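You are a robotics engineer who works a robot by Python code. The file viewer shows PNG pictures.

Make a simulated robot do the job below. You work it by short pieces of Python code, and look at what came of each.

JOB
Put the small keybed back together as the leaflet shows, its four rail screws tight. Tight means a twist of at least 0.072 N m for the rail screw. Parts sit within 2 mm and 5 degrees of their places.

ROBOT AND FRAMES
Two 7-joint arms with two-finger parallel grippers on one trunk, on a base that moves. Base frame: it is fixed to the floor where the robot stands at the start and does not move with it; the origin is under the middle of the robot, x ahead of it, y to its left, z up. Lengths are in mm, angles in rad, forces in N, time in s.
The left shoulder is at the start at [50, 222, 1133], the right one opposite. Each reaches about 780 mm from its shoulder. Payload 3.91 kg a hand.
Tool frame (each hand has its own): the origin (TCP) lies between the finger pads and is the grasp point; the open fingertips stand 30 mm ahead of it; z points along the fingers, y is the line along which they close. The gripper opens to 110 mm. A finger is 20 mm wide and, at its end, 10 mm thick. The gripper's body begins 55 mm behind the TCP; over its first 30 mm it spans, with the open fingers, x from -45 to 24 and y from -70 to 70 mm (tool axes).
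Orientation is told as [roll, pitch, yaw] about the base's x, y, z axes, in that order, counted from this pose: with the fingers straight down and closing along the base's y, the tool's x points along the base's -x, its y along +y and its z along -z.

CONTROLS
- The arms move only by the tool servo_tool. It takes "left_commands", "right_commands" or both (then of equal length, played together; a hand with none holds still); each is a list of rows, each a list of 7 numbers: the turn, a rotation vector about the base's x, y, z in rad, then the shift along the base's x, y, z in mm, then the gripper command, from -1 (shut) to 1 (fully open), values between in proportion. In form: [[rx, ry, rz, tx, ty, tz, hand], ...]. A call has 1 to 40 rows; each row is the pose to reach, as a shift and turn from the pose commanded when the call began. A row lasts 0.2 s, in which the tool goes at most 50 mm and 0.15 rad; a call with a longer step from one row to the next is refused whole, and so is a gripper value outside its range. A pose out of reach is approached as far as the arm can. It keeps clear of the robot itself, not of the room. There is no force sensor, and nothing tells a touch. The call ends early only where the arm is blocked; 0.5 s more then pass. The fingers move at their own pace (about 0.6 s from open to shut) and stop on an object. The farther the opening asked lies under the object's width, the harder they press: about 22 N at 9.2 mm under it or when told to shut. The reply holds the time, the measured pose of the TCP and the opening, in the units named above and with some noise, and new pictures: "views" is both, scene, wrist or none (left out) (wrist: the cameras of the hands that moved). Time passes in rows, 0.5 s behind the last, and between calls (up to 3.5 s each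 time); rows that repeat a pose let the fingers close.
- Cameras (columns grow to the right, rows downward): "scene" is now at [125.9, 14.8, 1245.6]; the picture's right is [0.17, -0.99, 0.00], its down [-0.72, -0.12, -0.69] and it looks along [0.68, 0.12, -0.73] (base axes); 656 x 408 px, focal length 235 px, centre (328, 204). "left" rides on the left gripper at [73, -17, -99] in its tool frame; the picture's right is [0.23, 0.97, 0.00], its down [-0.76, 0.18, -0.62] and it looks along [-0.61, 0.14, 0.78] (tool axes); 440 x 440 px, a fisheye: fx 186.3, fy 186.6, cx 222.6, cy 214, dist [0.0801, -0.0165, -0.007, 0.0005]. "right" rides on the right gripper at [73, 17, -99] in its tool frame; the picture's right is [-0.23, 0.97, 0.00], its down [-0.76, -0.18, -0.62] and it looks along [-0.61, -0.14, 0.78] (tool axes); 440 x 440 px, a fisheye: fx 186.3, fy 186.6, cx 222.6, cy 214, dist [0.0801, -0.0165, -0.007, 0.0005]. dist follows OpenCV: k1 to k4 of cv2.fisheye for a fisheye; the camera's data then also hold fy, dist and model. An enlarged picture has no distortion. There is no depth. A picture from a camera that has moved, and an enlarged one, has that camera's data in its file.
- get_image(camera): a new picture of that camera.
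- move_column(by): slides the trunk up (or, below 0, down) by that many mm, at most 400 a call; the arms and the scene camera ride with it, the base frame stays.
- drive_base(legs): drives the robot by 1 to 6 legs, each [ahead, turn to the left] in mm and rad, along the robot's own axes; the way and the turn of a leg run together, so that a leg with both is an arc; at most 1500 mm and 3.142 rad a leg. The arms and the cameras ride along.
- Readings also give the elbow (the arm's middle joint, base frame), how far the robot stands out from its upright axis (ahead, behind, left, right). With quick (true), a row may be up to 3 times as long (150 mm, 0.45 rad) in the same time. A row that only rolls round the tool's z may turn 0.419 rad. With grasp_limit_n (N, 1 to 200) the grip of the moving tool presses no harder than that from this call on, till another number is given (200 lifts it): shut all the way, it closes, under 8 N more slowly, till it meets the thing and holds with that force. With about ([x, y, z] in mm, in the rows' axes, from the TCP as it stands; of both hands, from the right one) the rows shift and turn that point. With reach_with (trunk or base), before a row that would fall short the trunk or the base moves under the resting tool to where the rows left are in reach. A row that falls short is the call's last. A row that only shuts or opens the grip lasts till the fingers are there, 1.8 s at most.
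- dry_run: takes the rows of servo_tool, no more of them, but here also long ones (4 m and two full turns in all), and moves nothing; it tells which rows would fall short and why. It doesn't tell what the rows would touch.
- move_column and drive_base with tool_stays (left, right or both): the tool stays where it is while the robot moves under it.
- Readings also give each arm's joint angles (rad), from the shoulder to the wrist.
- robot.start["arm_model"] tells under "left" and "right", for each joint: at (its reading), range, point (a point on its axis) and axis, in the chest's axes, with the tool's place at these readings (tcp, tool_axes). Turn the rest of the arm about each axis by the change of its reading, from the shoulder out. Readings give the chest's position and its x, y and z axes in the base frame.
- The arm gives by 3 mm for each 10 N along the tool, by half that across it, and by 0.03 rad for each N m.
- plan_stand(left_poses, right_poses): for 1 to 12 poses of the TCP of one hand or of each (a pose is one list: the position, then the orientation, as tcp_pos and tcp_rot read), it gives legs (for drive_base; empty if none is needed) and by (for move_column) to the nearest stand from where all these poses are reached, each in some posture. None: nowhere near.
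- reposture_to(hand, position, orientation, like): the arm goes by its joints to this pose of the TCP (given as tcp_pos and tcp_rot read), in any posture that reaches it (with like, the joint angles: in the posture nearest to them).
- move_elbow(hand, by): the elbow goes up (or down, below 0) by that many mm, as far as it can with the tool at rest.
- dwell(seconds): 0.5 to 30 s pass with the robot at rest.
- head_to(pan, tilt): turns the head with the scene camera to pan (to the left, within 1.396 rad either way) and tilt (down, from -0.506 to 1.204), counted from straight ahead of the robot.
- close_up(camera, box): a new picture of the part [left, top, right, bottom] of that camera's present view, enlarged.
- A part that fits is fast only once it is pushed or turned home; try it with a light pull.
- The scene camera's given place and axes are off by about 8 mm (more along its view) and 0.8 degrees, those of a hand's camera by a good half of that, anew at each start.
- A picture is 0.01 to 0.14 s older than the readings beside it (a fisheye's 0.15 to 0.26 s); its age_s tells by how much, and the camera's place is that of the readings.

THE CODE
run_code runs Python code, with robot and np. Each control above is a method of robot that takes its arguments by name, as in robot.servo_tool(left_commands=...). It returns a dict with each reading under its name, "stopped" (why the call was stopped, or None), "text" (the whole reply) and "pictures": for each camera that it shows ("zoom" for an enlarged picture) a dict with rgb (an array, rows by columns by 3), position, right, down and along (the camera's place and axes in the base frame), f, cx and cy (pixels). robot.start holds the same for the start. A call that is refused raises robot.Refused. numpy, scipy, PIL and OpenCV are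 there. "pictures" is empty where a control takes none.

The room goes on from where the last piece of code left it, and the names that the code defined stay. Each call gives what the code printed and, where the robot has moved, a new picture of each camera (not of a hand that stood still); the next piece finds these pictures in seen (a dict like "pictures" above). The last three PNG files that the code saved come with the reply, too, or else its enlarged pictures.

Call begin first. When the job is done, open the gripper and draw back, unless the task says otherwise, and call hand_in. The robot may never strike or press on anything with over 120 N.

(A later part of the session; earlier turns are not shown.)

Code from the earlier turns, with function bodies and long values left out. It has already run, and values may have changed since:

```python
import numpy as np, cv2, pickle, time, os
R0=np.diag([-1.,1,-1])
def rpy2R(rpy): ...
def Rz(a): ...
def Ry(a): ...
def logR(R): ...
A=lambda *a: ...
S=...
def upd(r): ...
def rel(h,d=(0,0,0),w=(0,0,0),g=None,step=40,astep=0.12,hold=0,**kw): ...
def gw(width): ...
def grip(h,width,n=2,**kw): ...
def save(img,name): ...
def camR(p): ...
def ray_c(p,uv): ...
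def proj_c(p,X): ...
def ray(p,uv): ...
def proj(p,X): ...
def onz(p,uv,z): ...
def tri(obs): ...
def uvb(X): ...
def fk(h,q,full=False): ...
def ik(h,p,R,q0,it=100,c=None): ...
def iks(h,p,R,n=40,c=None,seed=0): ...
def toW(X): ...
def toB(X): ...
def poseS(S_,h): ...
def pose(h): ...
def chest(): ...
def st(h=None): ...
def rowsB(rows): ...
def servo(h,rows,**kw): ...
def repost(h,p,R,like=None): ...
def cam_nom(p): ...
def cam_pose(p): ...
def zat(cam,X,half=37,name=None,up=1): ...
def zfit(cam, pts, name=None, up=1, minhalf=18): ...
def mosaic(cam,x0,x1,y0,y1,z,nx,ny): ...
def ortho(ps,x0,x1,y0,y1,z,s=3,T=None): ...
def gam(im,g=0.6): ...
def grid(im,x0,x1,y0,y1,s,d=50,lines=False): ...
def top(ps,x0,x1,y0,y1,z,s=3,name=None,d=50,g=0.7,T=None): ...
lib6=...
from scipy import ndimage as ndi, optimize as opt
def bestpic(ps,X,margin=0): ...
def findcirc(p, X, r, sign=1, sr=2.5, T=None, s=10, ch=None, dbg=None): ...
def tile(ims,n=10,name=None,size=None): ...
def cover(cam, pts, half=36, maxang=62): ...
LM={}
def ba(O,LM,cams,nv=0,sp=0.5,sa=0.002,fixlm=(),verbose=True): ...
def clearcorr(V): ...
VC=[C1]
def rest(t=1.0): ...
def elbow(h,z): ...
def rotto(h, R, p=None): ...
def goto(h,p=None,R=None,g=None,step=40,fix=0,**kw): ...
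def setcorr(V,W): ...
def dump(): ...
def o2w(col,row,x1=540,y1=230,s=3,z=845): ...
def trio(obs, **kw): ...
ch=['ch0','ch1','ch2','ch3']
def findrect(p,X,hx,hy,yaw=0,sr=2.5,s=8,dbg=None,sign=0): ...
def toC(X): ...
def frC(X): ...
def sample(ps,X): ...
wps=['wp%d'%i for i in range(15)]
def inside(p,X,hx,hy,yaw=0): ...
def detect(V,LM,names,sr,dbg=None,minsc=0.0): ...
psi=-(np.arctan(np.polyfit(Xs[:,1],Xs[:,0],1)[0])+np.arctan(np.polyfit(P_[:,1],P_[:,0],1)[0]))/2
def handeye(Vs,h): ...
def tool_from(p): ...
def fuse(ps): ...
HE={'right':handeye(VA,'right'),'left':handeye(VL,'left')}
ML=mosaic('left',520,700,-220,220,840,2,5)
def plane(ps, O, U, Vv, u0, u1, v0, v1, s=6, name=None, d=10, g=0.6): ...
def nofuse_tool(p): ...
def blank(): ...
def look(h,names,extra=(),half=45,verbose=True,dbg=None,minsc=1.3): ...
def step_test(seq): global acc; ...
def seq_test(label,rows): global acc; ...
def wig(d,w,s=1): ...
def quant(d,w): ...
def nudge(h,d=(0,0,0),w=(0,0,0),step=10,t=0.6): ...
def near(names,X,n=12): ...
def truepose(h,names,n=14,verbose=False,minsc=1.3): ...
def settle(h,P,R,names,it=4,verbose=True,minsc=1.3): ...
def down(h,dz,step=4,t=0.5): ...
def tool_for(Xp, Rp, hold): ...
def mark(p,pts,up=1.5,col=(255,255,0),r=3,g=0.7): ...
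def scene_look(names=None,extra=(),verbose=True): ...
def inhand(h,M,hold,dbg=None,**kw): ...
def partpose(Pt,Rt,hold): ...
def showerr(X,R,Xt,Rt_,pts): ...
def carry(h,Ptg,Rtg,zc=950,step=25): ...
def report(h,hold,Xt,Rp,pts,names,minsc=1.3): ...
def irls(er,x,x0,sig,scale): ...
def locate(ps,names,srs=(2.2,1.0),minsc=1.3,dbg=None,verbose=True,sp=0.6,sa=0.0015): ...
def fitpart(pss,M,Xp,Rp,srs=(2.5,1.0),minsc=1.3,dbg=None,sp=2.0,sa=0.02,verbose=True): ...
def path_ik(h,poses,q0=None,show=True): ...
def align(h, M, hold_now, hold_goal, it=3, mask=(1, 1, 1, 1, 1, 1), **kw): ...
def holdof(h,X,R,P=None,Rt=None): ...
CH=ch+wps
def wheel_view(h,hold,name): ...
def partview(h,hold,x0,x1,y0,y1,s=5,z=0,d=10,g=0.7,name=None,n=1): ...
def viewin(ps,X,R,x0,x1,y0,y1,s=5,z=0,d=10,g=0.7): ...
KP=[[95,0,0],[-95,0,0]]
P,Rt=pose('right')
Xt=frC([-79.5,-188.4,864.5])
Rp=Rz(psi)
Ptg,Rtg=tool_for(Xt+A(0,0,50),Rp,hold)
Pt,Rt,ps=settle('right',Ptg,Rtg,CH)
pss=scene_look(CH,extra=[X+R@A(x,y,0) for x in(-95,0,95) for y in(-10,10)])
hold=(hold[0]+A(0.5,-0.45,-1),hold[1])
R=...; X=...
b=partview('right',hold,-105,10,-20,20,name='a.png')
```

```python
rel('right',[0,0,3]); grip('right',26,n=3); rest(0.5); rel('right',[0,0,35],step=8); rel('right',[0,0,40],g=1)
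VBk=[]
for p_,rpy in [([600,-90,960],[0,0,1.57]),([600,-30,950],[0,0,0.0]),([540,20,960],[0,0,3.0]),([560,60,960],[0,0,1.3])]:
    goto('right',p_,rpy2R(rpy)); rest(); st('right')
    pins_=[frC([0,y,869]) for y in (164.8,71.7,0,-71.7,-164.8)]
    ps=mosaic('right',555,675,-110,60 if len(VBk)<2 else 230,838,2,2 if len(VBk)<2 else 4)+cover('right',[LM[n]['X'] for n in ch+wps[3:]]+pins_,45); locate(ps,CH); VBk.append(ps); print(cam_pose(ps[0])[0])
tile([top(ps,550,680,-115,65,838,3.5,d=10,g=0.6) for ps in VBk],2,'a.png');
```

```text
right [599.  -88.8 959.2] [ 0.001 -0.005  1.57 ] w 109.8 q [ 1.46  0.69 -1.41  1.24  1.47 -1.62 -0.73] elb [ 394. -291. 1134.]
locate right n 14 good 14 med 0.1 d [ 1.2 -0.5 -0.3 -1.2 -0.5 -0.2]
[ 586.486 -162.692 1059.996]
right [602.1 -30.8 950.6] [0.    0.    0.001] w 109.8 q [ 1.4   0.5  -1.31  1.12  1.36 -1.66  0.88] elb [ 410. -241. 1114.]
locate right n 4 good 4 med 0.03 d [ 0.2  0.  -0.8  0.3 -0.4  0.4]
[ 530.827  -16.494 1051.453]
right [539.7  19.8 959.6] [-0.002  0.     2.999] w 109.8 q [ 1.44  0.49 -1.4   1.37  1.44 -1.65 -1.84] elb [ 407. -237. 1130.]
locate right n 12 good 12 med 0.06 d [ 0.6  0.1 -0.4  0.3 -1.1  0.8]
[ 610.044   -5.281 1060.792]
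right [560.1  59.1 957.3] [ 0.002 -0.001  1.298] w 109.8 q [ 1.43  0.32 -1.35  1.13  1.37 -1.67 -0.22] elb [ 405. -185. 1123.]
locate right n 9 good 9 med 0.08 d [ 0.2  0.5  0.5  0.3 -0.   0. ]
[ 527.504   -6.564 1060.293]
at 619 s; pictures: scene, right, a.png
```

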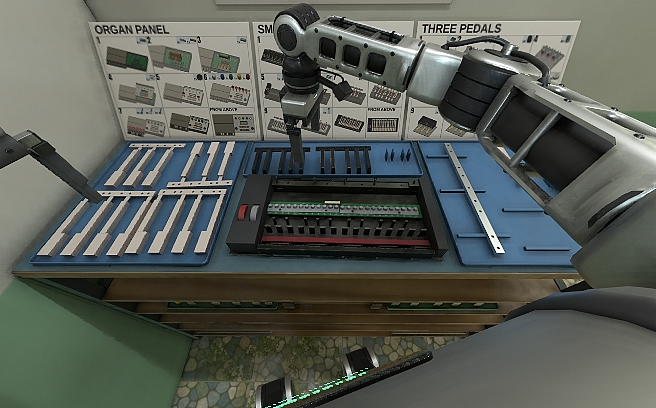

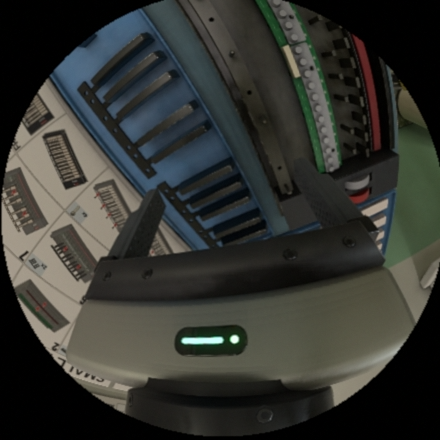

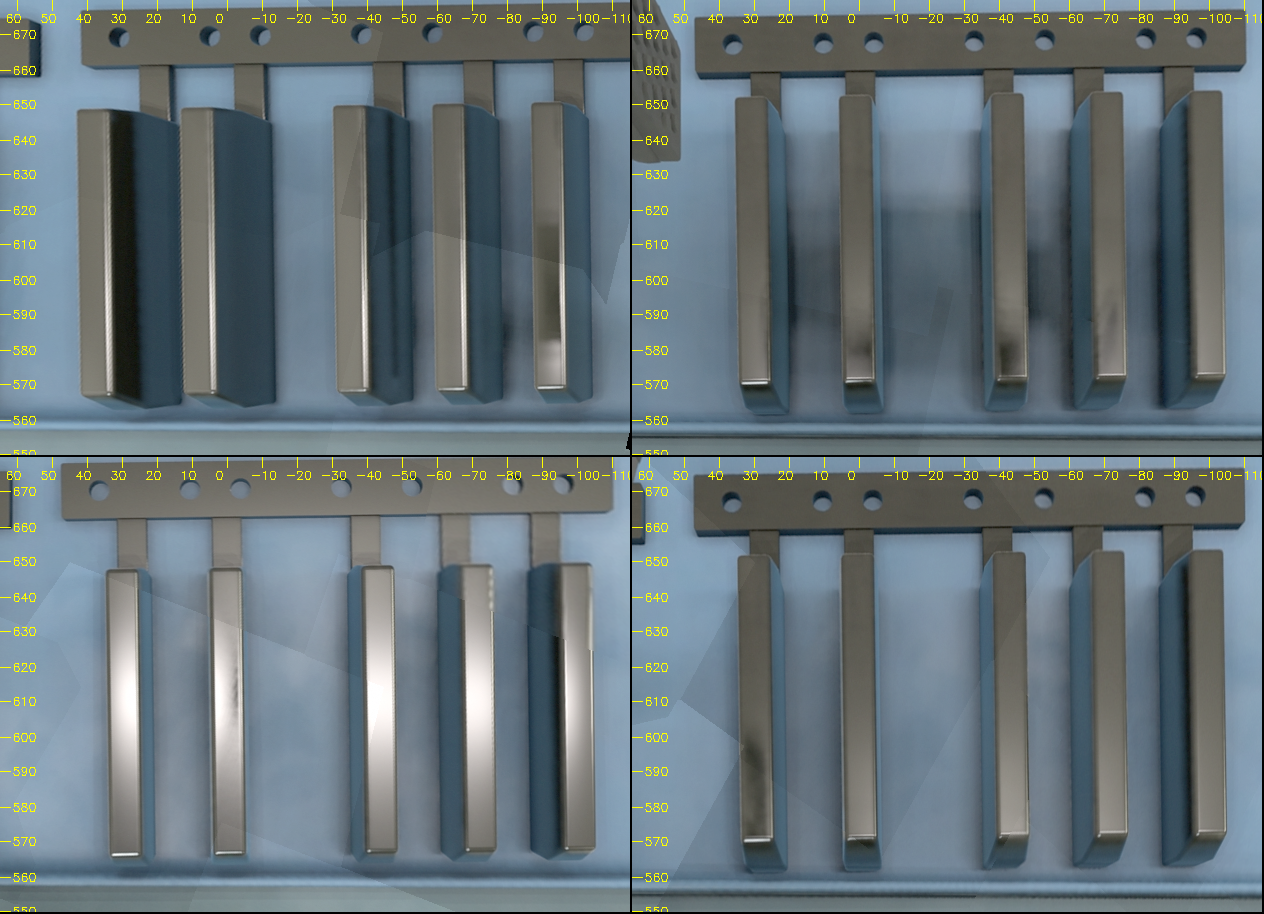

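```python
lib22=r'''
def detect(V,LM,names,sr,dbg=None,minsc=0.0):
    O=[]
    for vi,ps in enumerate(V):
        for n in names:
            l=LM[n]; hx,hy=(l['r'],l['r']) if 'r' in l else (l['hx'],l['hy'])
            c=[p for p in ps if inside(p,l['X'],hx+sr+.7,hy+sr+.7,l.get('yaw',0))]
            if not c: continue
            p=max(c,key=lambda p:p['f'])
            d=[] if dbg is not None else None
            if 'r' in l: Y,uv,sc=findcirc(p,l['X'],l['r'],l['sign'],sr,dbg=d,s=l.get('s',8),ch=l.get('ch'))
            else: Y,uv,sc=findrect(p,l['X'],l['hx'],l['hy'],l['yaw'],sr,dbg=d,sign=l.get('sign',0))
            if sc>minsc*l.get('k',1):
                O.append((vi,n,p,uv,sc))
                if dbg is not None: cv2.putText(d[0],'%d %s %.1f'%(vi,n,sc),(1,10),0,0.35,(255,255,0),1); dbg.append(d[0])
    return O
HY=[0,-27.0,-41.9,-71.7,-93.1,-122.9,-137.8]
'''
open('/workdir/lib22.py','w').write(lib22); exec(lib22)
BK={'h%d'%i:dict(X=A(0,y,0),r=2.65,sign=-1,ch=(-2,0,2)) for i,y in enumerate(HY)}
dbg=[]; Xk,Rk=fitpart(VBk,BK,A(672.8,38.6,828.5),Rz(0.012),dbg=dbg,minsc=1.0,sa=A(0.005,0.001,0.02)); print(Xk,logR(Rk)); tile(dbg,14,'a.png',80)
for i,y in enumerate((164.8,71.7,0,-71.7,-164.8)): LM['pin%d'%i]=dict(X=frC([0,y,871]),r=0.8,sign=-1,s=16)
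PINS=['pin%d'%i for i in range(5)]
dbg=[]; O=detect(VBk+VC,LM,PINS,3,dbg,1.3); tile(dbg,14,'b.png',80)
for n in PINS:
    ob=[(o[2],o[3]) for o in O if o[1]==n]
    if len(ob)>1: X,e=tri(ob); print(n,toC(X),e)
ims=[viewin(ps,Xk,Rk,-115,12,-150,15,3.6,z=21,g=0.6) for ps in VBk[1:3]]; tile(ims,2,'c.png');
```

```text
part n 28 good 13 med 0.34 d [-0.17 -0.33  0.86  0.49  0.    3.59]
[672.631  38.269 829.364] [ 0.    -0.     0.016]
pin0 [  0.057 165.108 873.163] [0.1, 0.02, 0.09, 0.06]
pin1 [ -0.001  71.898 873.465] [0.19, 0.09, 0.04, 0.04, 0.11, 0.05, 0.07, 0.04, 0.06, 0.07]
pin2 [ -0.009  -0.001 873.561] [0.05, 0.05, 0.01, 0.05, 0.11, 0.06, 0.07, 0.08]
pin3 [ -0.015 -71.893 873.626] [0.09, 0.05, 0.06, 0.11, 0.07, 0.11, 0.08, 0.06, 0.08]
pin4 [  -0.013 -164.743  873.671] [0.07, 0.2, 0.13, 0.06, 0.02, 0.12, 0.1]
at 619 s; pictures: a.png, b.png, c.png
```

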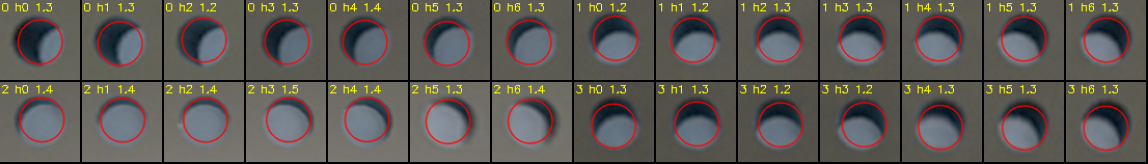

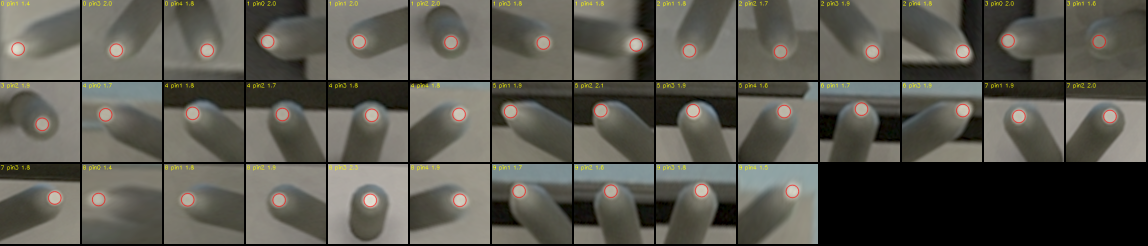

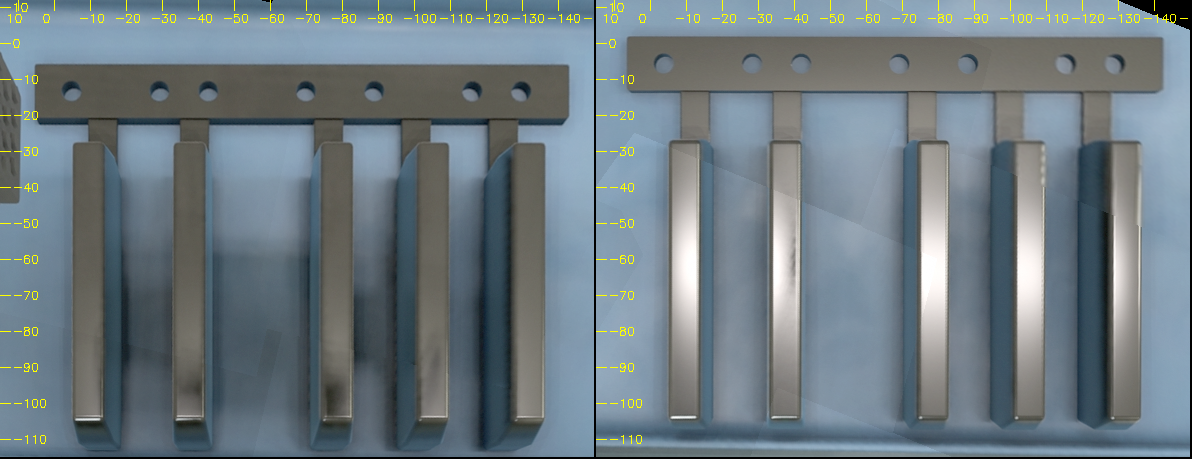

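```python
src=lib6[lib6.index('def findcirc'):lib6.index('def tile')]
src=src.replace("im=sample(p,P); gr=(im.astype(float).mean(2) if ch is None else im.astype(float)@np.array(ch,float))",
"""im=sample(p,P)
    if isinstance(ch,str):
        f_=ndi.gaussian_filter(np.sqrt(im.astype(float)+4),(1,1,0)); rr_=np.hypot(g[:,None],g[None,:]); med=np.median(f_[(rr_>r+0.6)&(rr_<r+sr+1.0)],0); dd=f_-med
        gr=60*np.minimum(np.sqrt((dd**2).sum(2)+6*(dd[...,2]-dd[...,0])**2),1.6)
    else: gr=(im.astype(float).mean(2) if ch is None else im.astype(float)@np.array(ch,float))""")
open('/workdir/lib23.py','w').write(src); exec(src)
for n,y in zip(PINS,(164.95,71.9,0,-71.9,-164.8)): LM[n]['X']=frC([0,y,873.55])
HY=[0,-27.05,-41.95,-71.9,-93.05,-122.95,-137.8]
BK={'h%d'%i:dict(X=A(0,y,0),r=3.0,sign=-1,ch='d') for i,y in enumerate(HY)}
dbg=[]; Xk,Rk=fitpart(VBk,BK,Xk,Rk,dbg=dbg,minsc=1.0,sa=A(0.005,0.001,0.02)); print(Xk,logR(Rk)); tile(dbg,14,'a.png',80)
Rk=Rz(logR(Rk)[2]); CH=ch+wps+PINS
Pgrasp=Xk+Rk@A(-55,-78.5,0); Rg=rpy2R([0,0,np.pi])@Rz(0); Rg=Rk@Rg
carry('right',A(Pgrasp[0],Pgrasp[1],890),Rg,zc=960); grip('right',17); rest(); st('right')
goal=holdof('right',Xk,Rk,A(Pgrasp[0],Pgrasp[1],890),Rg)
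hold,ps=align('right',BK,holdof('right',Xk,Rk),goal,mask=(1,1,0,0,0,1),minsc=1.0,sa=A(0.003,0.003,0.02)); print(hold[0])
partview('right',hold,-115,12,-150,15,4,z=21,name='b.png');
```

```text
part n 28 good 11 med 0.42 d [-0.06  0.19 -0.62 -1.64 -0.   -2.39]
[672.575  38.46  828.74 ] [-0.001  0.     0.013]
right [618.  -39.6 891.6] [ 0.004  0.    -3.137] w 17.0 q [ 1.35  0.47 -1.43  0.98  1.38 -1.5  -2.35] elb [ 404. -233. 1106.]
part n 3 good 2 med 0.05 d [-1.12  0.92 -1.03 -0.26 -0.   -5.19]
 err [ 0.93 -0.28  0.  ] [-0.  -0.  -3.4]
 err [-0.15  0.81 -0.  ] [-0.  -0.  -6.9]
 err [ 0.5  -1.16  0.  ] [-0.  -0.   9.2]
 err [-0.24  0.42  0.  ] [-0.  -0.   9.1]
[ 55.943 -77.576  63.236]
at 631 s; pictures: scene, right, a.png, b.png
```

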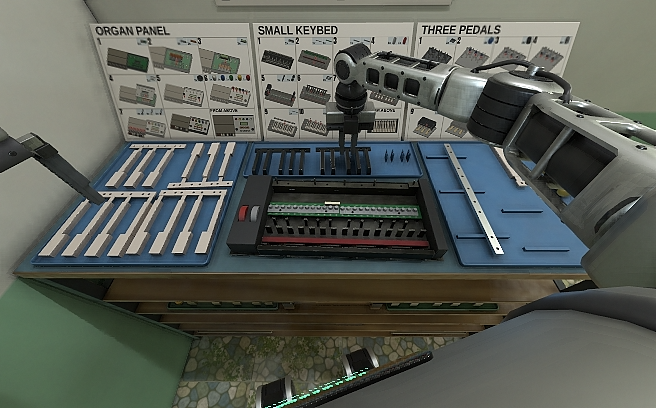

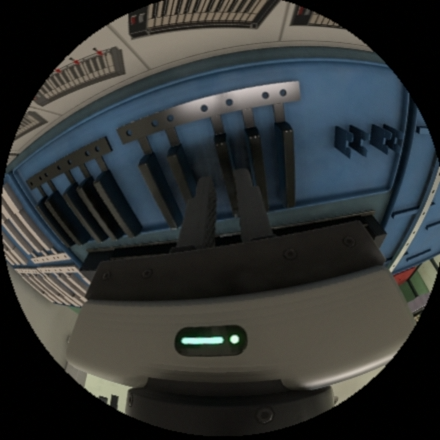

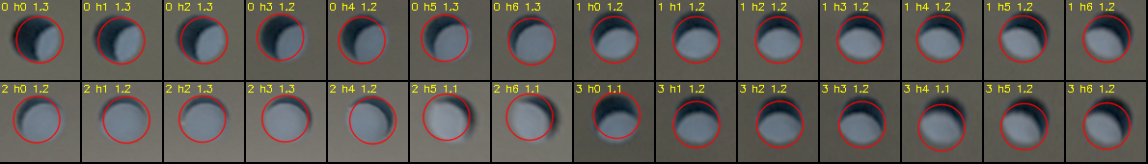

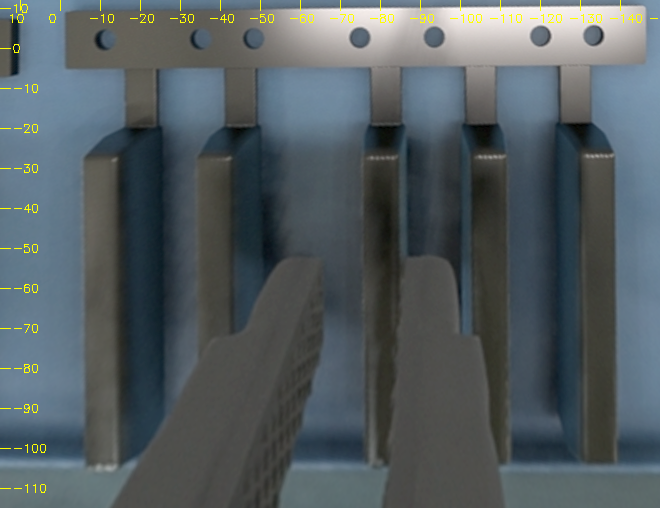

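```python
P,Rt=tool_from(ps[0]); X,R=partpose(P,Rt,hold)
a=viewin(ps,X,R,-10,10,-150,12,8,d=5); save(a,'a.png')
ims=[viewin(VBk[i],Xk,Rk,-6,6,-78,-66,20,d=2) for i in range(4)]; tile(ims,4,'b.png');
```

```text
at 631 s; pictures: a.png, b.png
```

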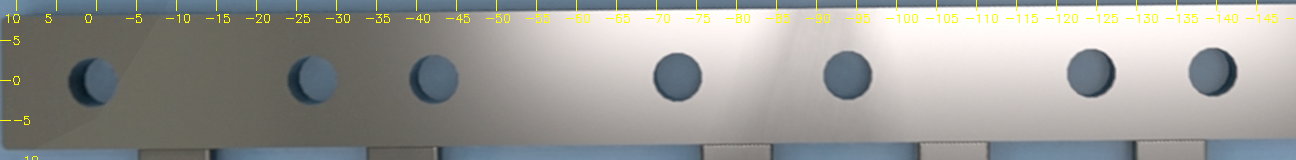

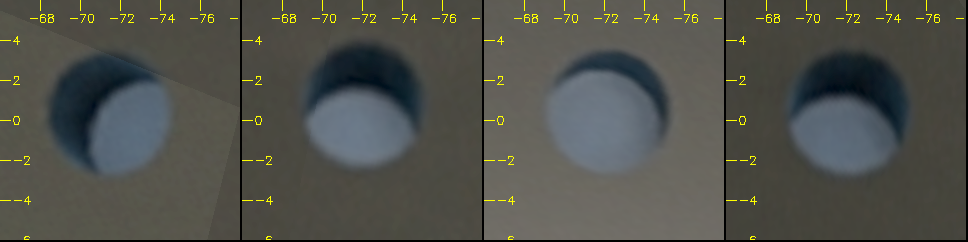

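```python
lib24=r'''
_findcirc=findcirc if '_findcirc' not in globals() else _findcirc
def findcirc(p,X,r,sign=1,sr=2.5,T=None,s=10,ch=None,dbg=None):
    if sign!=0: return _findcirc(p,X,r,sign,sr,T,s,ch,dbg)
    X=np.asarray(X,float); h=r+sr+1.2; n=int(h*s); g=np.arange(-n,n+1)/s
    P=X-g[:,None,None]*A(1,0,0)-g[None,:,None]*A(0,1,0)
    im=sample(p,P); f=np.sqrt(im.astype(float)+4); Jxx=Jyy=Jxy=0
    for c in (f.mean(2),1.5*(f[...,2]-f[...,0])):
        gy,gx=np.gradient(ndi.gaussian_filter(c,0.15*s)*s); Jxx=Jxx+gx*gx; Jyy=Jyy+gy*gy; Jxy=Jxy+gx*gy
    tr=Jxx+Jyy; k=1/(tr+0.15)**0.8
    m_=int((r+0.8)*s); t=np.arange(-m_,m_+1)/s; rr=np.hypot(t[:,None],t[None,:])+1e-9; w=np.exp(-.5*((rr-r)/0.15)**2); w/=w.sum(); nx=t[None,:]/rr; ny=t[:,None]/rr
    sc=cv2.filter2D(Jxx*k,-1,w*(nx*nx-.3))+cv2.filter2D(Jyy*k,-1,w*(ny*ny-.3))+cv2.filter2D(Jxy*k,-1,w*2*nx*ny); sc*=2
    sc[np.hypot(g[:,None],g[None,:])>sr]=-9
    i,j=np.unravel_index(sc.argmax(),sc.shape)
    def sub(a,b,c): return 0 if min(a,c)<-8 else 0.5*(a-c)/(a-2*b+c)
    di=sub(sc[i-1,j],sc[i,j],sc[i+1,j]); dj=sub(sc[i,j-1],sc[i,j],sc[i,j+1])
    Y=X-A((i+di-n)/s,(j+dj-n)/s,0)
    if dbg is not None:
        d=gam(im,0.6).copy(); cv2.circle(d,(int((j+dj)*16),int((i+di)*16)),int(r*s*16),(255,0,0),1,cv2.LINE_AA,4); dbg.append(d)
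    return Y,proj(p,Y),float(sc[i,j])
'''
open('/workdir/lib24.py','w').write(lib24); exec(lib24)
BK={'h%d'%i:dict(X=A(0,y,0),r=3.0,sign=0) for i,y in enumerate(HY)}
dbg=[]; Xk,Rk=fitpart(VBk,BK,Xk,Rk,dbg=dbg,minsc=0.9,sa=A(0.005,0.001,0.02)); print(Xk,logR(Rk)); Rk=Rz(logR(Rk)[2])
hold,ps=inhand('right',BK,hold,dbg=dbg,minsc=0.9,sa=A(0.003,0.003,0.02),srs=(3,1.2)); print(hold[0],logR(R0.T@Rz(np.pi)@hold[1])); tile(dbg,14,'a.png',80);
```

```text
part n 28 good 25 med 0.14 d [ 0.01 -0.1   0.76  0.03  0.    0.95]
[672.581  38.361 829.503] [ 0.    -0.     0.014]
part n 7 good 7 med 0.04 d [-0.01 -0.98  2.34 -0.95 -0.01  9.28]
[ 55.925 -76.584  60.901] [0.003 0.    0.   ]
at 631 s; pictures: a.png
```

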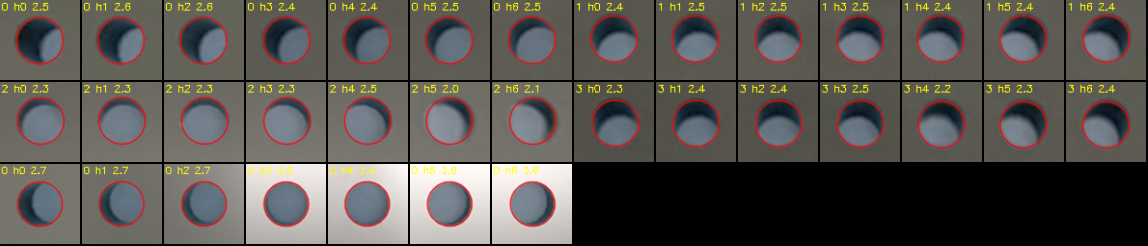

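```python
kwK=dict(minsc=1.6,sa=A(0.003,0.003,0.02))
goal=(A(55,-78.5,60),goal[1])
hold,ps=align('right',BK,hold,goal,mask=(1,1,0,0,0,1),**kwK); print(hold[0])
a=partview('right',hold,-115,12,-110,-50,4,z=21)
down('right',hold[0][2]-30,step=3); hold=(hold[0]-A(0,0,round(hold[0][2]-30)),hold[1]); hold,ps=inhand('right',BK,hold,**kwK); print(hold[0])
grip('right',0,n=2,grasp_limit_n=20); rest(); st('right')
hold,ps=inhand('right',BK,hold,**kwK); print(hold[0])
rel('right',[0,0,12],step=3); rest()
hold,ps=inhand('right',BK,hold,minsc=1.6,sa=A(0.02,0.003,0.02)); print(hold[0],logR(goal[1].T@hold[1]))
b=partview('right',hold,-115,12,-150,15,4,z=21); tile([a,b],2,'a.png')
zfit('scene',[[550,-110,825],[680,60,880]],'b.png',1.3);
```

```text
part n 7 good 7 med 0.04 d [ 0.01 -0.    0.01 -0.58 -0.01 -0.35]
 err [-0.95  1.9   0.  ] [-0.  -0.   0.2]
 err [-1.02 -0.3   0.  ] [-0.  -0.   0.1]
 err [ 0.07 -0.29  0.  ] [-0.  -0.  -0.1]
[ 54.925 -78.803  60.679]
part n 7 good 7 med 0.06 d [-1.08  0.83  0.24  0.09  0.    7.43]
[ 53.845 -79.637  29.435]
right [616.6 -42.  859.3] [ 0.004  0.001 -3.136] w 10.2 q [ 1.29  0.45 -1.43  0.93  1.35 -1.44 -2.37] elb [ 399. -226. 1091.]
part n 7 good 7 med 0.05 d [ 0.15 -0.03 -0.05 -0.01 -0.   -0.74]
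[ 53.993 -79.601  29.48 ]
part n 7 good 7 med 0.06 d [ 0.11 -0.06  0.05  0.23  0.   -1.17]
[ 54.098 -79.538  29.428] [ 0.003 -0.     0.006]
at 640 s; pictures: scene, right, a.png, b.png
```

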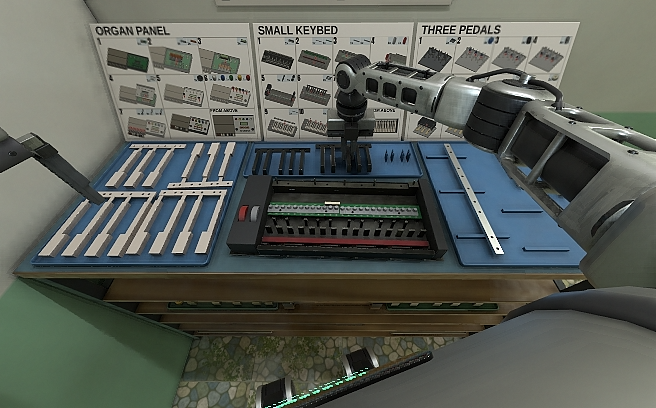

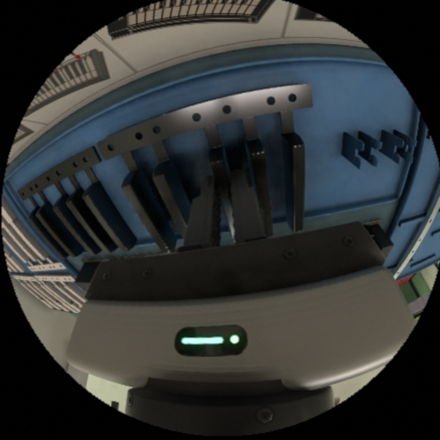

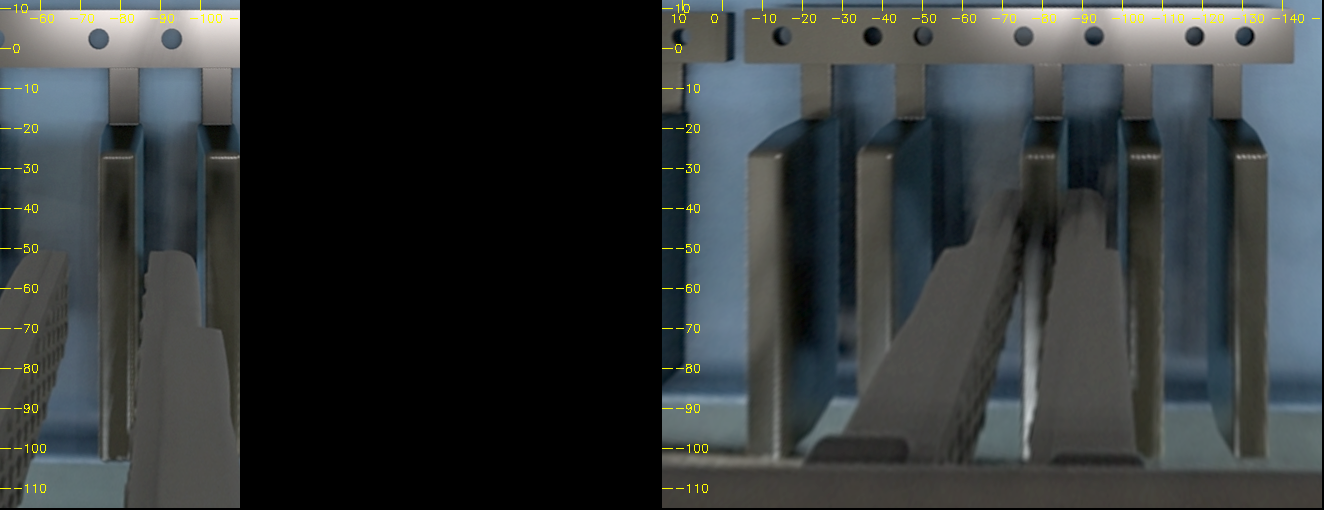

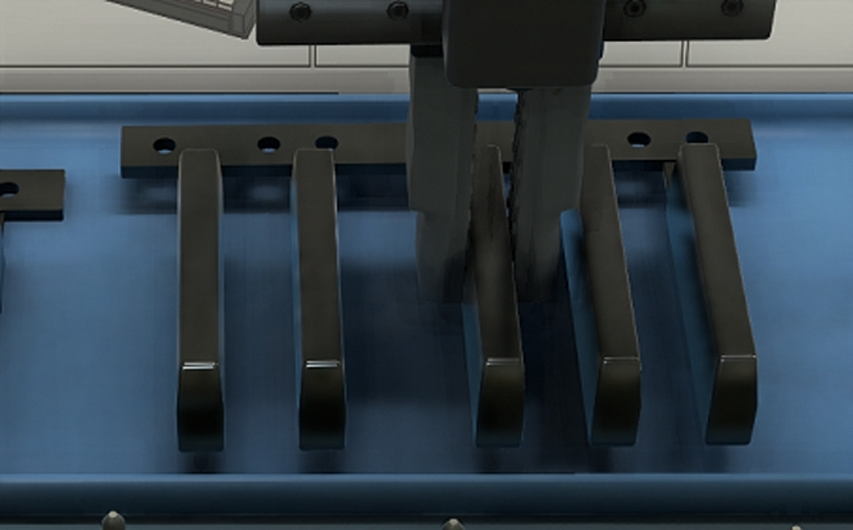

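```python
lib25=r'''
def hover(h,M,hold,Xt,Rp,pts,names,dz=26,zc=965,scene=True,minsc=1.6,sa=(0.02,0.002,0.02)):
    Ptg,Rtg=tool_for(Xt+A(0,0,dz+10),Rp,hold); carry(h,Ptg,Rtg,zc=zc); st(h)
    hold,_=inhand(h,M,hold,minsc=minsc,sa=A(*sa)); Ptg,Rtg=tool_for(Xt+A(0,0,dz+10),Rp,hold)
    settle(h,Ptg,Rtg,names,it=1); down(h,10); Ptg,Rtg=tool_for(Xt+A(0,0,dz),Rp,hold)
    Pt,Rt,ps=settle(h,Ptg,Rtg,names); X,R=partpose(Pt,Rt,hold); showerr(X,R,Xt,Rp,pts)
    if scene:
        pss=scene_look(names,extra=[X+R@m['X'] for m in M.values()])
        X2,R2=fitpart(pss,M,X,R,minsc=1.2,sp=0.5,sa=0.003); showerr(X2,R2,Xt,Rp,pts)
    return hold,X,R,ps
def lower(h,M,hold,Xt,Rp,pts,names,steps,minsc=1.6,sa=(0.02,0.002,0.02)):
    for dz in steps:
        down(h,dz,step=1.5); hold,_=inhand(h,M,hold,minsc=minsc,sa=A(*sa)); X,R,ps=report(h,hold,Xt,Rp,pts,names)
    return hold,X,R
'''
open('/workdir/lib25.py','w').write(lib25); exec(lib25)
Xt=frC([0,0,857.55]); Rp=Rz(psi); CP=[[0,0,0],[0,-71.9,0],[-100,-78,0]]
hold,X,R,ps=hover('right',BK,hold,Xt,Rp,CP,CH,dz=24)
partview('right',hold,-20,20,-160,20,6,name='a.png');
```

```text
right [ 449.2 -102.4  921.5] [0.002 0.002 3.096] w 10.2 q [ 1.27  0.98 -1.39  1.99  1.39 -1.58 -1.81] elb [ 350. -374. 1114.]
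part n 6 good 6 med 0.05 d [ 0.16 -0.13 -0.05  0.88 -0.   -2.04]
 err [ 1.69  0.99 -0.17] [ 1.4 -2.7 -6.2]
few landmarks 3 3
 err [ 0.89  0.08 -0.12] [ 0.9 -2.6  2.1]
 err [ 0.04  0.08 -0.  ] [ 1.5 -2.9  2.2]
  ends off (chassis axes): [array([-0.05,  0.24, 24.28]), array([ 0.11,  0.24, 24.17]), array([ 0.12,  0.02, 23.87])] rot [ 1.5 -2.9  2.2]
locate scene n 20 good 20 med 0.09 d [ 0.7  0.1 -0.2 -0.5 -0.2  0.4]
part n 4 good 4 med 0.03 d [-0.09 -0.02  0.01 -0.56  0.02 -0.14]
  ends off (chassis axes): [array([-0.14,  0.22, 24.29]), array([ 0.01,  0.22, 24.22]), array([ 0.02,  0.02, 23.93])] rot [ 0.9 -2.9  2.1]
at 648 s; pictures: scene, right, a.png
```

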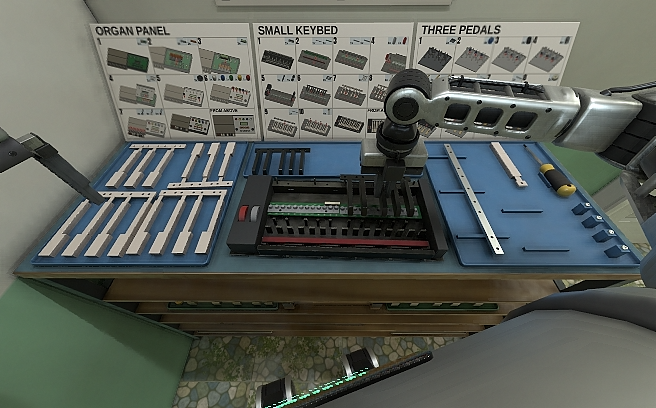

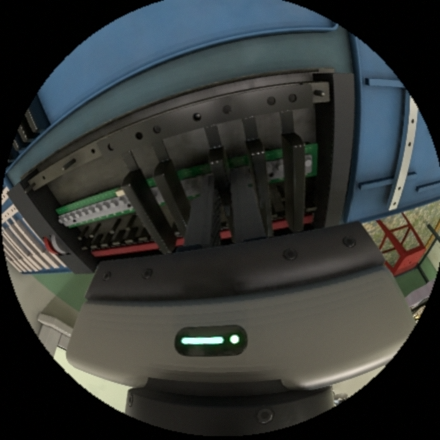

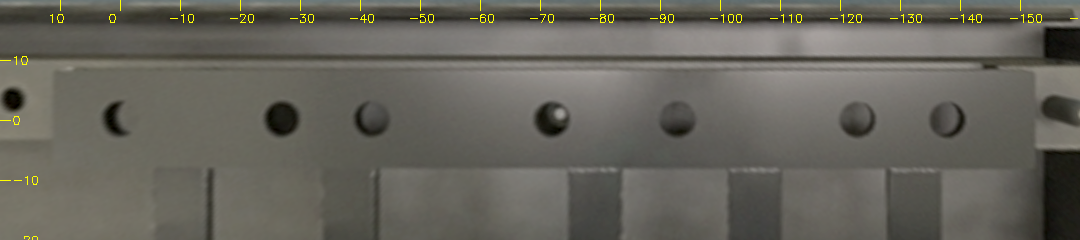

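```python
hold,X,R=lower('right',BK,hold,Xt,Rp,CP,CH,(10,11,3))
partview('right',hold,-20,20,-160,20,6,name='a.png');
```

```text
part n 6 good 6 med 0.05 d [ 0.05 -0.14  0.12 -0.38  0.   -1.01]
  ends off (chassis axes): [array([ 0.26, -0.  , 13.75]), array([ 0.37, -0.  , 13.7 ]), array([ 0.38, -0.15, 13.43])] rot [ 0.6 -2.7  1.5]
part n 5 good 5 med 0.05 d [ 0.01  0.03 -0.22 -2.64  0.   -0.13]
  ends off (chassis axes): [array([0.34, 0.07, 2.78]), array([0.43, 0.07, 2.86]), array([ 0.44, -0.05,  2.54])] rot [-1.3 -3.2  1.2]
part n 5 good 5 med 0.05 d [-0.04  0.11 -0.46 -6.04  0.    0.76]
  ends off (chassis axes): [array([ 0.39,  0.07, -0.67]), array([ 0.56,  0.08, -0.07]), array([ 0.58, -0.17, -0.21])] rot [-8.4 -1.6  2.5]
at 653 s; pictures: scene, right, a.png
```

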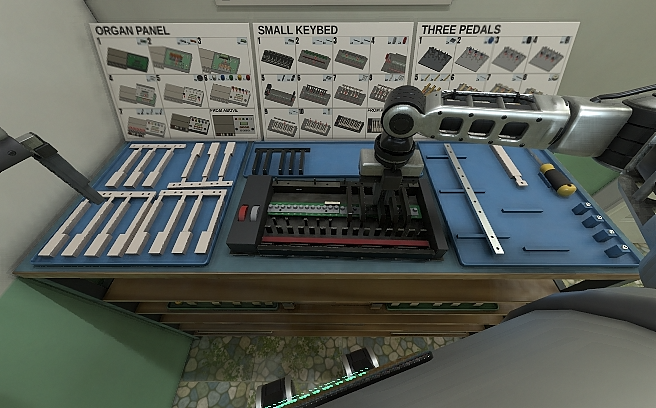

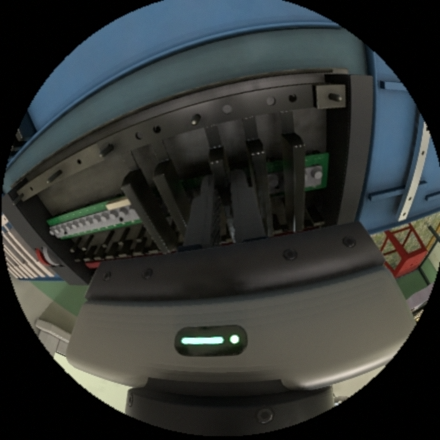

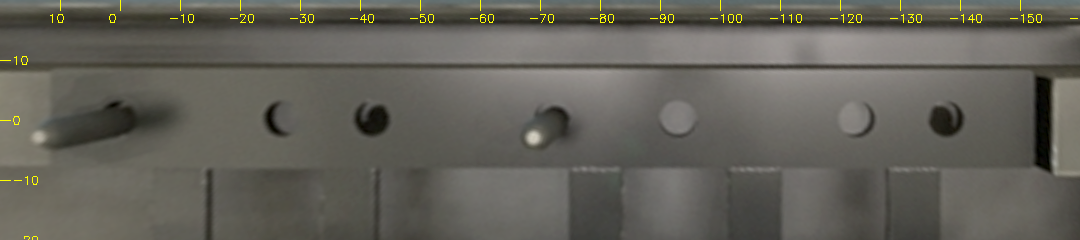

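```python
grip('right',16,n=3); rest(0.5); rel('right',[0,0,35],step=5); rel('right',[0,0,60],g=1)
goto('right',[440,-220,1070],rpy2R([0,0,0.5])); st('right')
r=upd(robot.drive_base(legs=[[0,-0.6]])); rest(); print(S['robot x, y, heading'],chest()[0]); st()
upd(robot.head_to(pan=0.3,tilt=0.9)); rest()
pss=scene_look(CH,extra=[Xt+Rp@m['X'] for m in BK.values()]); X2,R2=fitpart(pss,BK,Xt,Rp,minsc=1.2,sp=1,sa=0.003); showerr(X2,R2,Xt,Rp,CP)
zfit('scene',[frC([-130,-180,850]),frC([20,30,880])],'a.png',1.5);
```

```text
right [ 440.8 -220.2 1070.2] [0.002 0.    0.502] w 109.9 q [ 1.52  1.32 -1.17  2.03  1.72 -1.89  0.52] elb [ 281. -445. 1168.]
[72.6, -62.0, -0.117] [  -0.677   -0.89  1162.2  ]
left [ 385.5  131.4 1079.4] [-0.006 -0.005  0.498] w 110.0 q [ 1.65  1.12 -1.24  2.21 -1.3   1.86 -1.21] elb [ 333.  401. 1179.]
right [ 239.3 -430.9 1068.9] [ 0.003 -0.003 -0.098] w 109.9 q [ 1.52  1.33 -1.16  2.03  1.72 -1.89  0.52] elb [ -17. -525. 1166.]
locate scene n 22 good 21 med 0.06 d [ 0.6  0.2 -0.2 -0.5 -0.5  0.3]
part n 7 good 7 med 0.06 d [ 0.35 -0.61 -0.33 -1.67  0.06  2.51]
  ends off (chassis axes): [array([ 0.37, -0.6 , -0.33]), array([ 0.55, -0.6 , -0.21]), array([ 0.56, -0.85, -0.2 ])] rot [-1.7  0.1  2.5]
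at 668 s; pictures: scene, right, left, a.png
```

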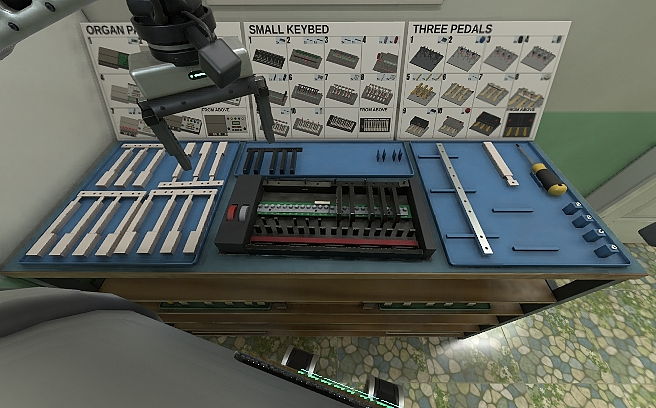

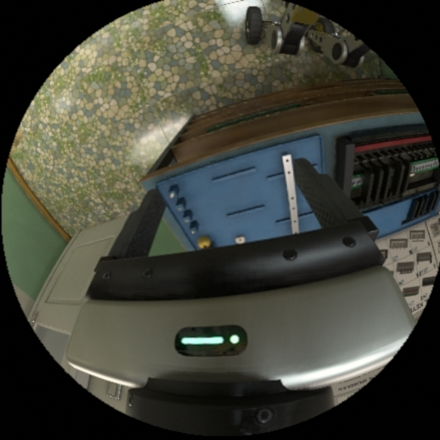

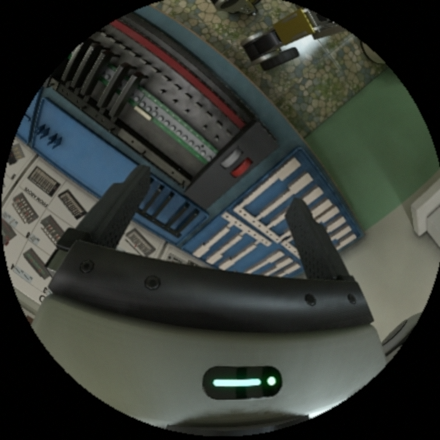

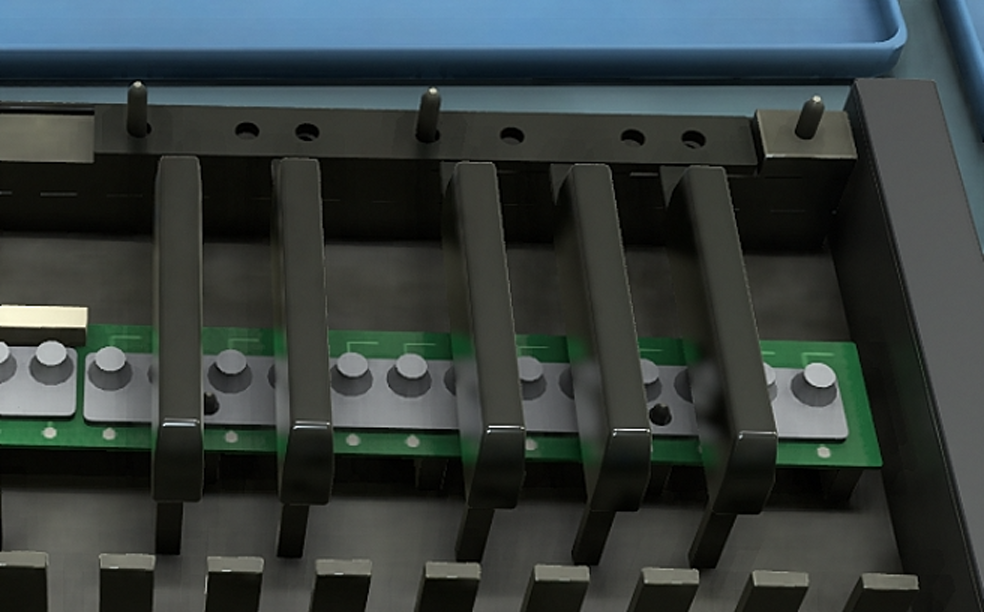

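```python
Xk,Rk=fitpart(ML,BK,A(669,217.6,829.5),Rz(0),minsc=1.6,sa=A(0.002,0.001,0.02),sp=A(2,2,0.3),srs=(3,1.2)); print(Xk,logR(Rk)); Rk=Rz(logR(Rk)[2])
Pgrasp=Xk+Rk@A(-55,-79,0); Rg=Rk@rpy2R([0,0,np.pi])
goto('left',[Pgrasp[0]-100,Pgrasp[1],1000],Rg,g=gw(17)); goto('left',[Pgrasp[0],Pgrasp[1],960],Rg); goto('left',[Pgrasp[0],Pgrasp[1],892],Rg,step=15); rest(); st('left')
P,Rt=pose('left'); pr=zfit('left',[P+Rt@A(10,y,z) for y in(-30,30) for z in(-20,35)]); Pc,Rc=tool_from(pr)
a=plane(pr,Pc+Rc@A(9.2,0,0),-Rc[:,1],-Rc[:,2],-25,25,-35,10,10,d=5)
goal=(A(55,-79,60),Rg.T@Rk)
hold,ps=align('left',BK,holdof('left',Xk,Rk),goal,mask=(1,1,0,0,0,1),srs=(3.5,1.2),**kwK); print(hold[0])
b=partview('left',hold,-115,12,-150,15,4,z=21); tile([a,b],2,'a.png');
```

```text
part n 7 good 7 med 0.11 d [-0.2   0.37 -0.5   0.95 -0.   -3.21]
[668.803 217.97  829.003] [ 0.001 -0.    -0.003]
left [613.5 140.1 891.6] [0.004 0.002 3.133] w 17.0 q [ 1.38  0.77 -1.51  1.18 -1.67  1.45  0.71] elb [ 387.  314. 1118.]
part n 7 good 7 med 0.05 d [ 0.34 -0.19 -0.95 -0.92  0.    0.71]
 err [-0.28  0.92  0.  ] [-0.  -0.  -5.9]
 err [-0.22  0.09  0.  ] [-0.  -0.   3.3]
[ 55.46  -78.737  63.486]
at 678 s; pictures: scene, left, a.png
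```

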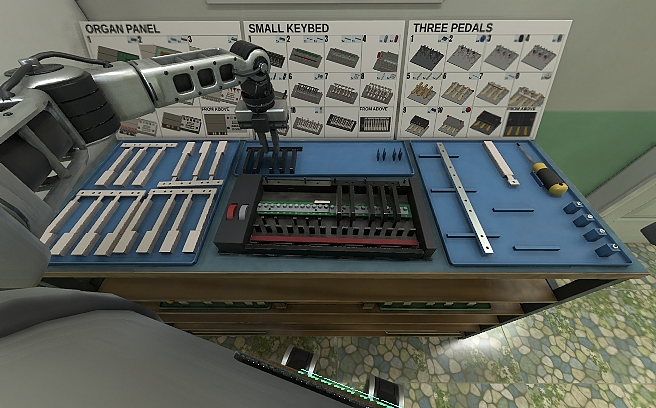

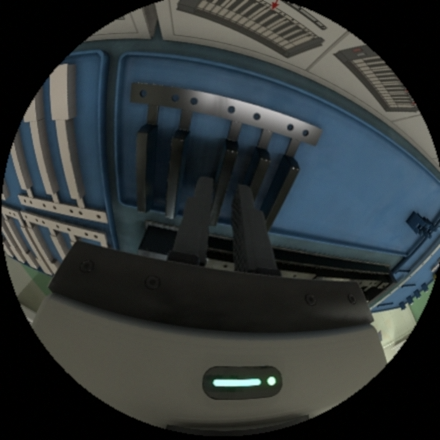

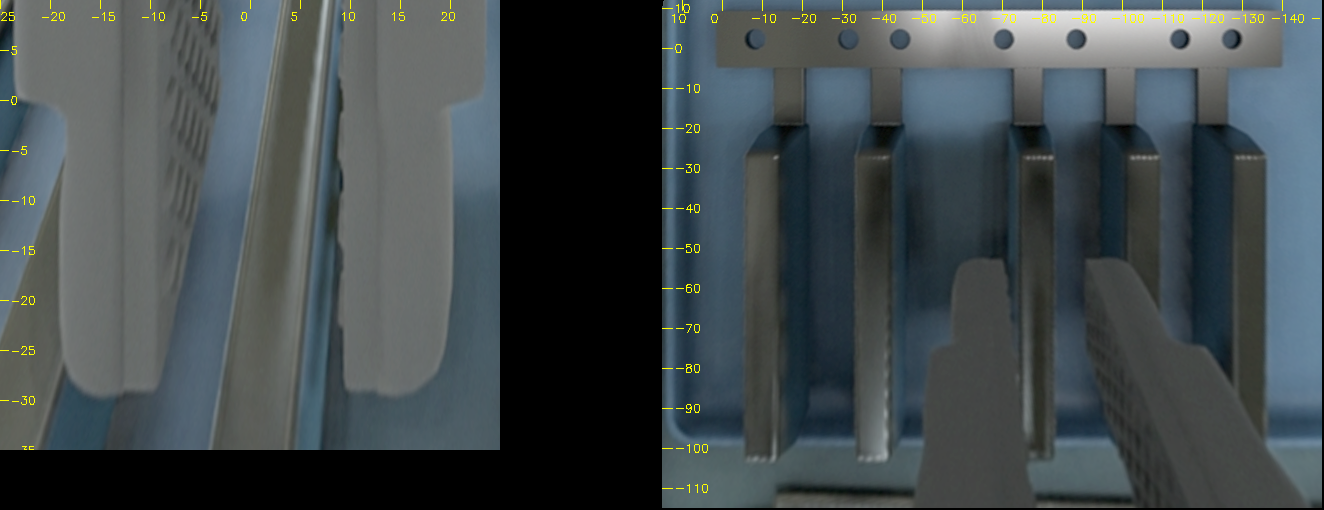

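```python
HE['left']=(HE['left'][0]+A(0,0.3,0),HE['left'][1])
def pickup(h,M,hold,ztool,force=20,lift=12,kw=kwK):
    dz=round(hold[0][2]-ztool); down(h,dz,step=3); hold=(hold[0]-A(0,0,dz),hold[1]); hold,ps=inhand(h,M,hold,**kw); print(hold[0])
    grip(h,0,n=2,grasp_limit_n=force); rest(); st(h)
    rel(h,[0,0,lift],step=3); rest()
    hold,ps=inhand(h,M,hold,minsc=1.6,sa=A(0.02,0.003,0.02)); print(hold[0]); return hold
hold=pickup('left',BK,hold,30)
Xt=frC([0,164.95,857.3]); Rp=Rz(psi); CP=[[0,0,0],[0,-93.05,0],[-100,-78,0]]
hold,X,R,ps=hover('left',BK,hold,Xt,Rp,CP,CH,dz=24)
partview('left',hold,-20,20,-175,20,6,name='a.png');
```

```text
part n 7 good 7 med 0.04 d [ 0.61 -0.23 -0.17 -0.68  0.    0.81]
[ 56.071 -78.504  30.66 ]
left [612.3 137.8 860.6] [ 0.003  0.005 -3.141] w 10.4 q [ 1.33  0.75 -1.52  1.14 -1.69  1.38  0.71] elb [ 384.  306. 1106.]
part n 7 good 7 med 0.05 d [-0.03  0.49  0.04 -0.56  0.    1.27]
[ 56.041 -78.992  30.621]
left [453.1  59.8 919.9] [0.    0.001 3.105] w 10.4 q [ 1.4   0.86 -1.52  1.92 -1.71  1.53  1.33] elb [ 372.  337. 1127.]
part n 7 good 7 med 0.05 d [-0.07  0.03  0.09  1.49 -0.    1.05]
few landmarks 5 3
 err [ 0.23 -0.19 -1.86] [ 2.8 -0.1 -2.3]
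few landmarks 4 2
 err [ 0.08 -0.42  0.38] [ 3.2 -1.3 -0.4]
 err [ 0.53 -0.03  0.31] [ 2.1 -0.  -2.4]
  ends off (chassis axes): [array([ 0.71, -0.08, 24.47]), array([ 0.49, -0.08, 24.27]), array([ 0.53,  0.16, 24.31])] rot [ 2.1 -0.  -2.4]
locate scene n 19 good 19 med 0.08 d [ 0.6  0.4 -0.3 -0.7 -0.5 -0.2]
part n 5 good 5 med 0.07 d [ 0.04 -0.01 -0.   -0.07  0.   -0.46]
  ends off (chassis axes): [array([ 0.76, -0.09, 24.47]), array([ 0.49, -0.09, 24.28]), array([ 0.54,  0.2 , 24.31])] rot [ 2.1 -0.  -2.8]
at 693 s; pictures: scene, left, a.png
```

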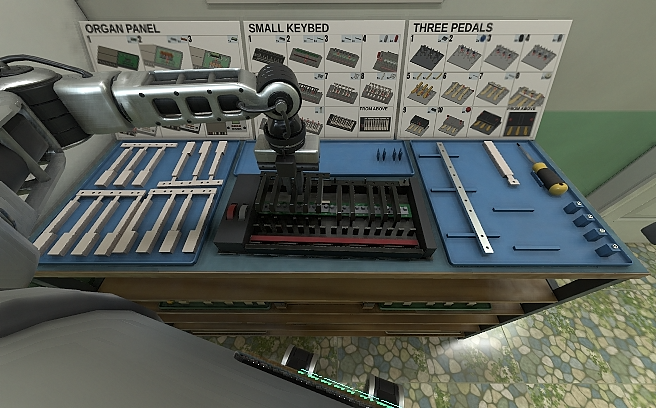

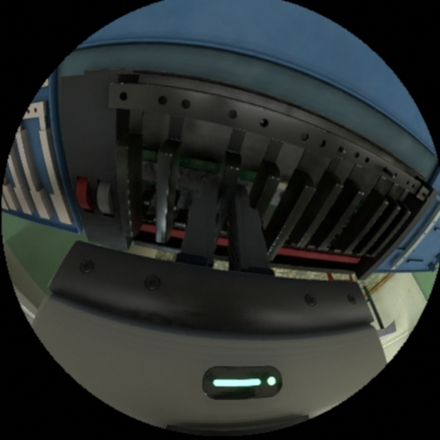

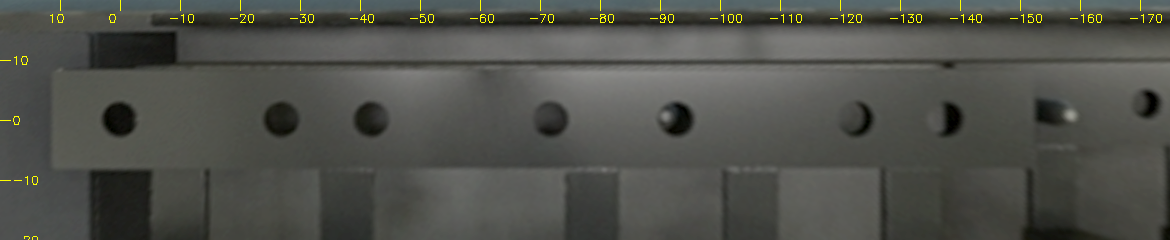

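```python
nudge('left',[-0.9,0,0])
hold,X,R=lower('left',BK,hold,Xt,Rp,CP,CH,(10,11,3))
a=partview('left',hold,-20,20,-175,20,6,name='a.png');
```

```text
part n 7 good 7 med 0.06 d [-0.04  0.03 -0.06 -0.62  0.    0.63]
  ends off (chassis axes): [array([-0.31,  0.55, 15.3 ]), array([-0.5 ,  0.55, 15.09]), array([-0.47,  0.75, 15.1 ])] rot [ 2.3 -0.2 -2. ]
part n 6 good 6 med 0.05 d [ 0.    0.01  0.02 -0.1   0.   -0.11]
  ends off (chassis axes): [array([-0.13,  0.59,  3.53]), array([-0.35,  0.59,  3.36]), array([-0.31,  0.82,  3.44])] rot [ 1.9  0.4 -2.3]
part n 5 good 5 med 0.04 d [ 0.02  0.02  0.2   1.34 -0.   -0.09]
few landmarks 3 3
  ends off (chassis axes): [array([-0.06,  0.56,  1.1 ]), array([-0.24,  0.56,  0.79]), array([-0.21,  0.76,  0.92])] rot [ 3.3  0.6 -2. ]
at 700 s; pictures: scene, left, a.png
```

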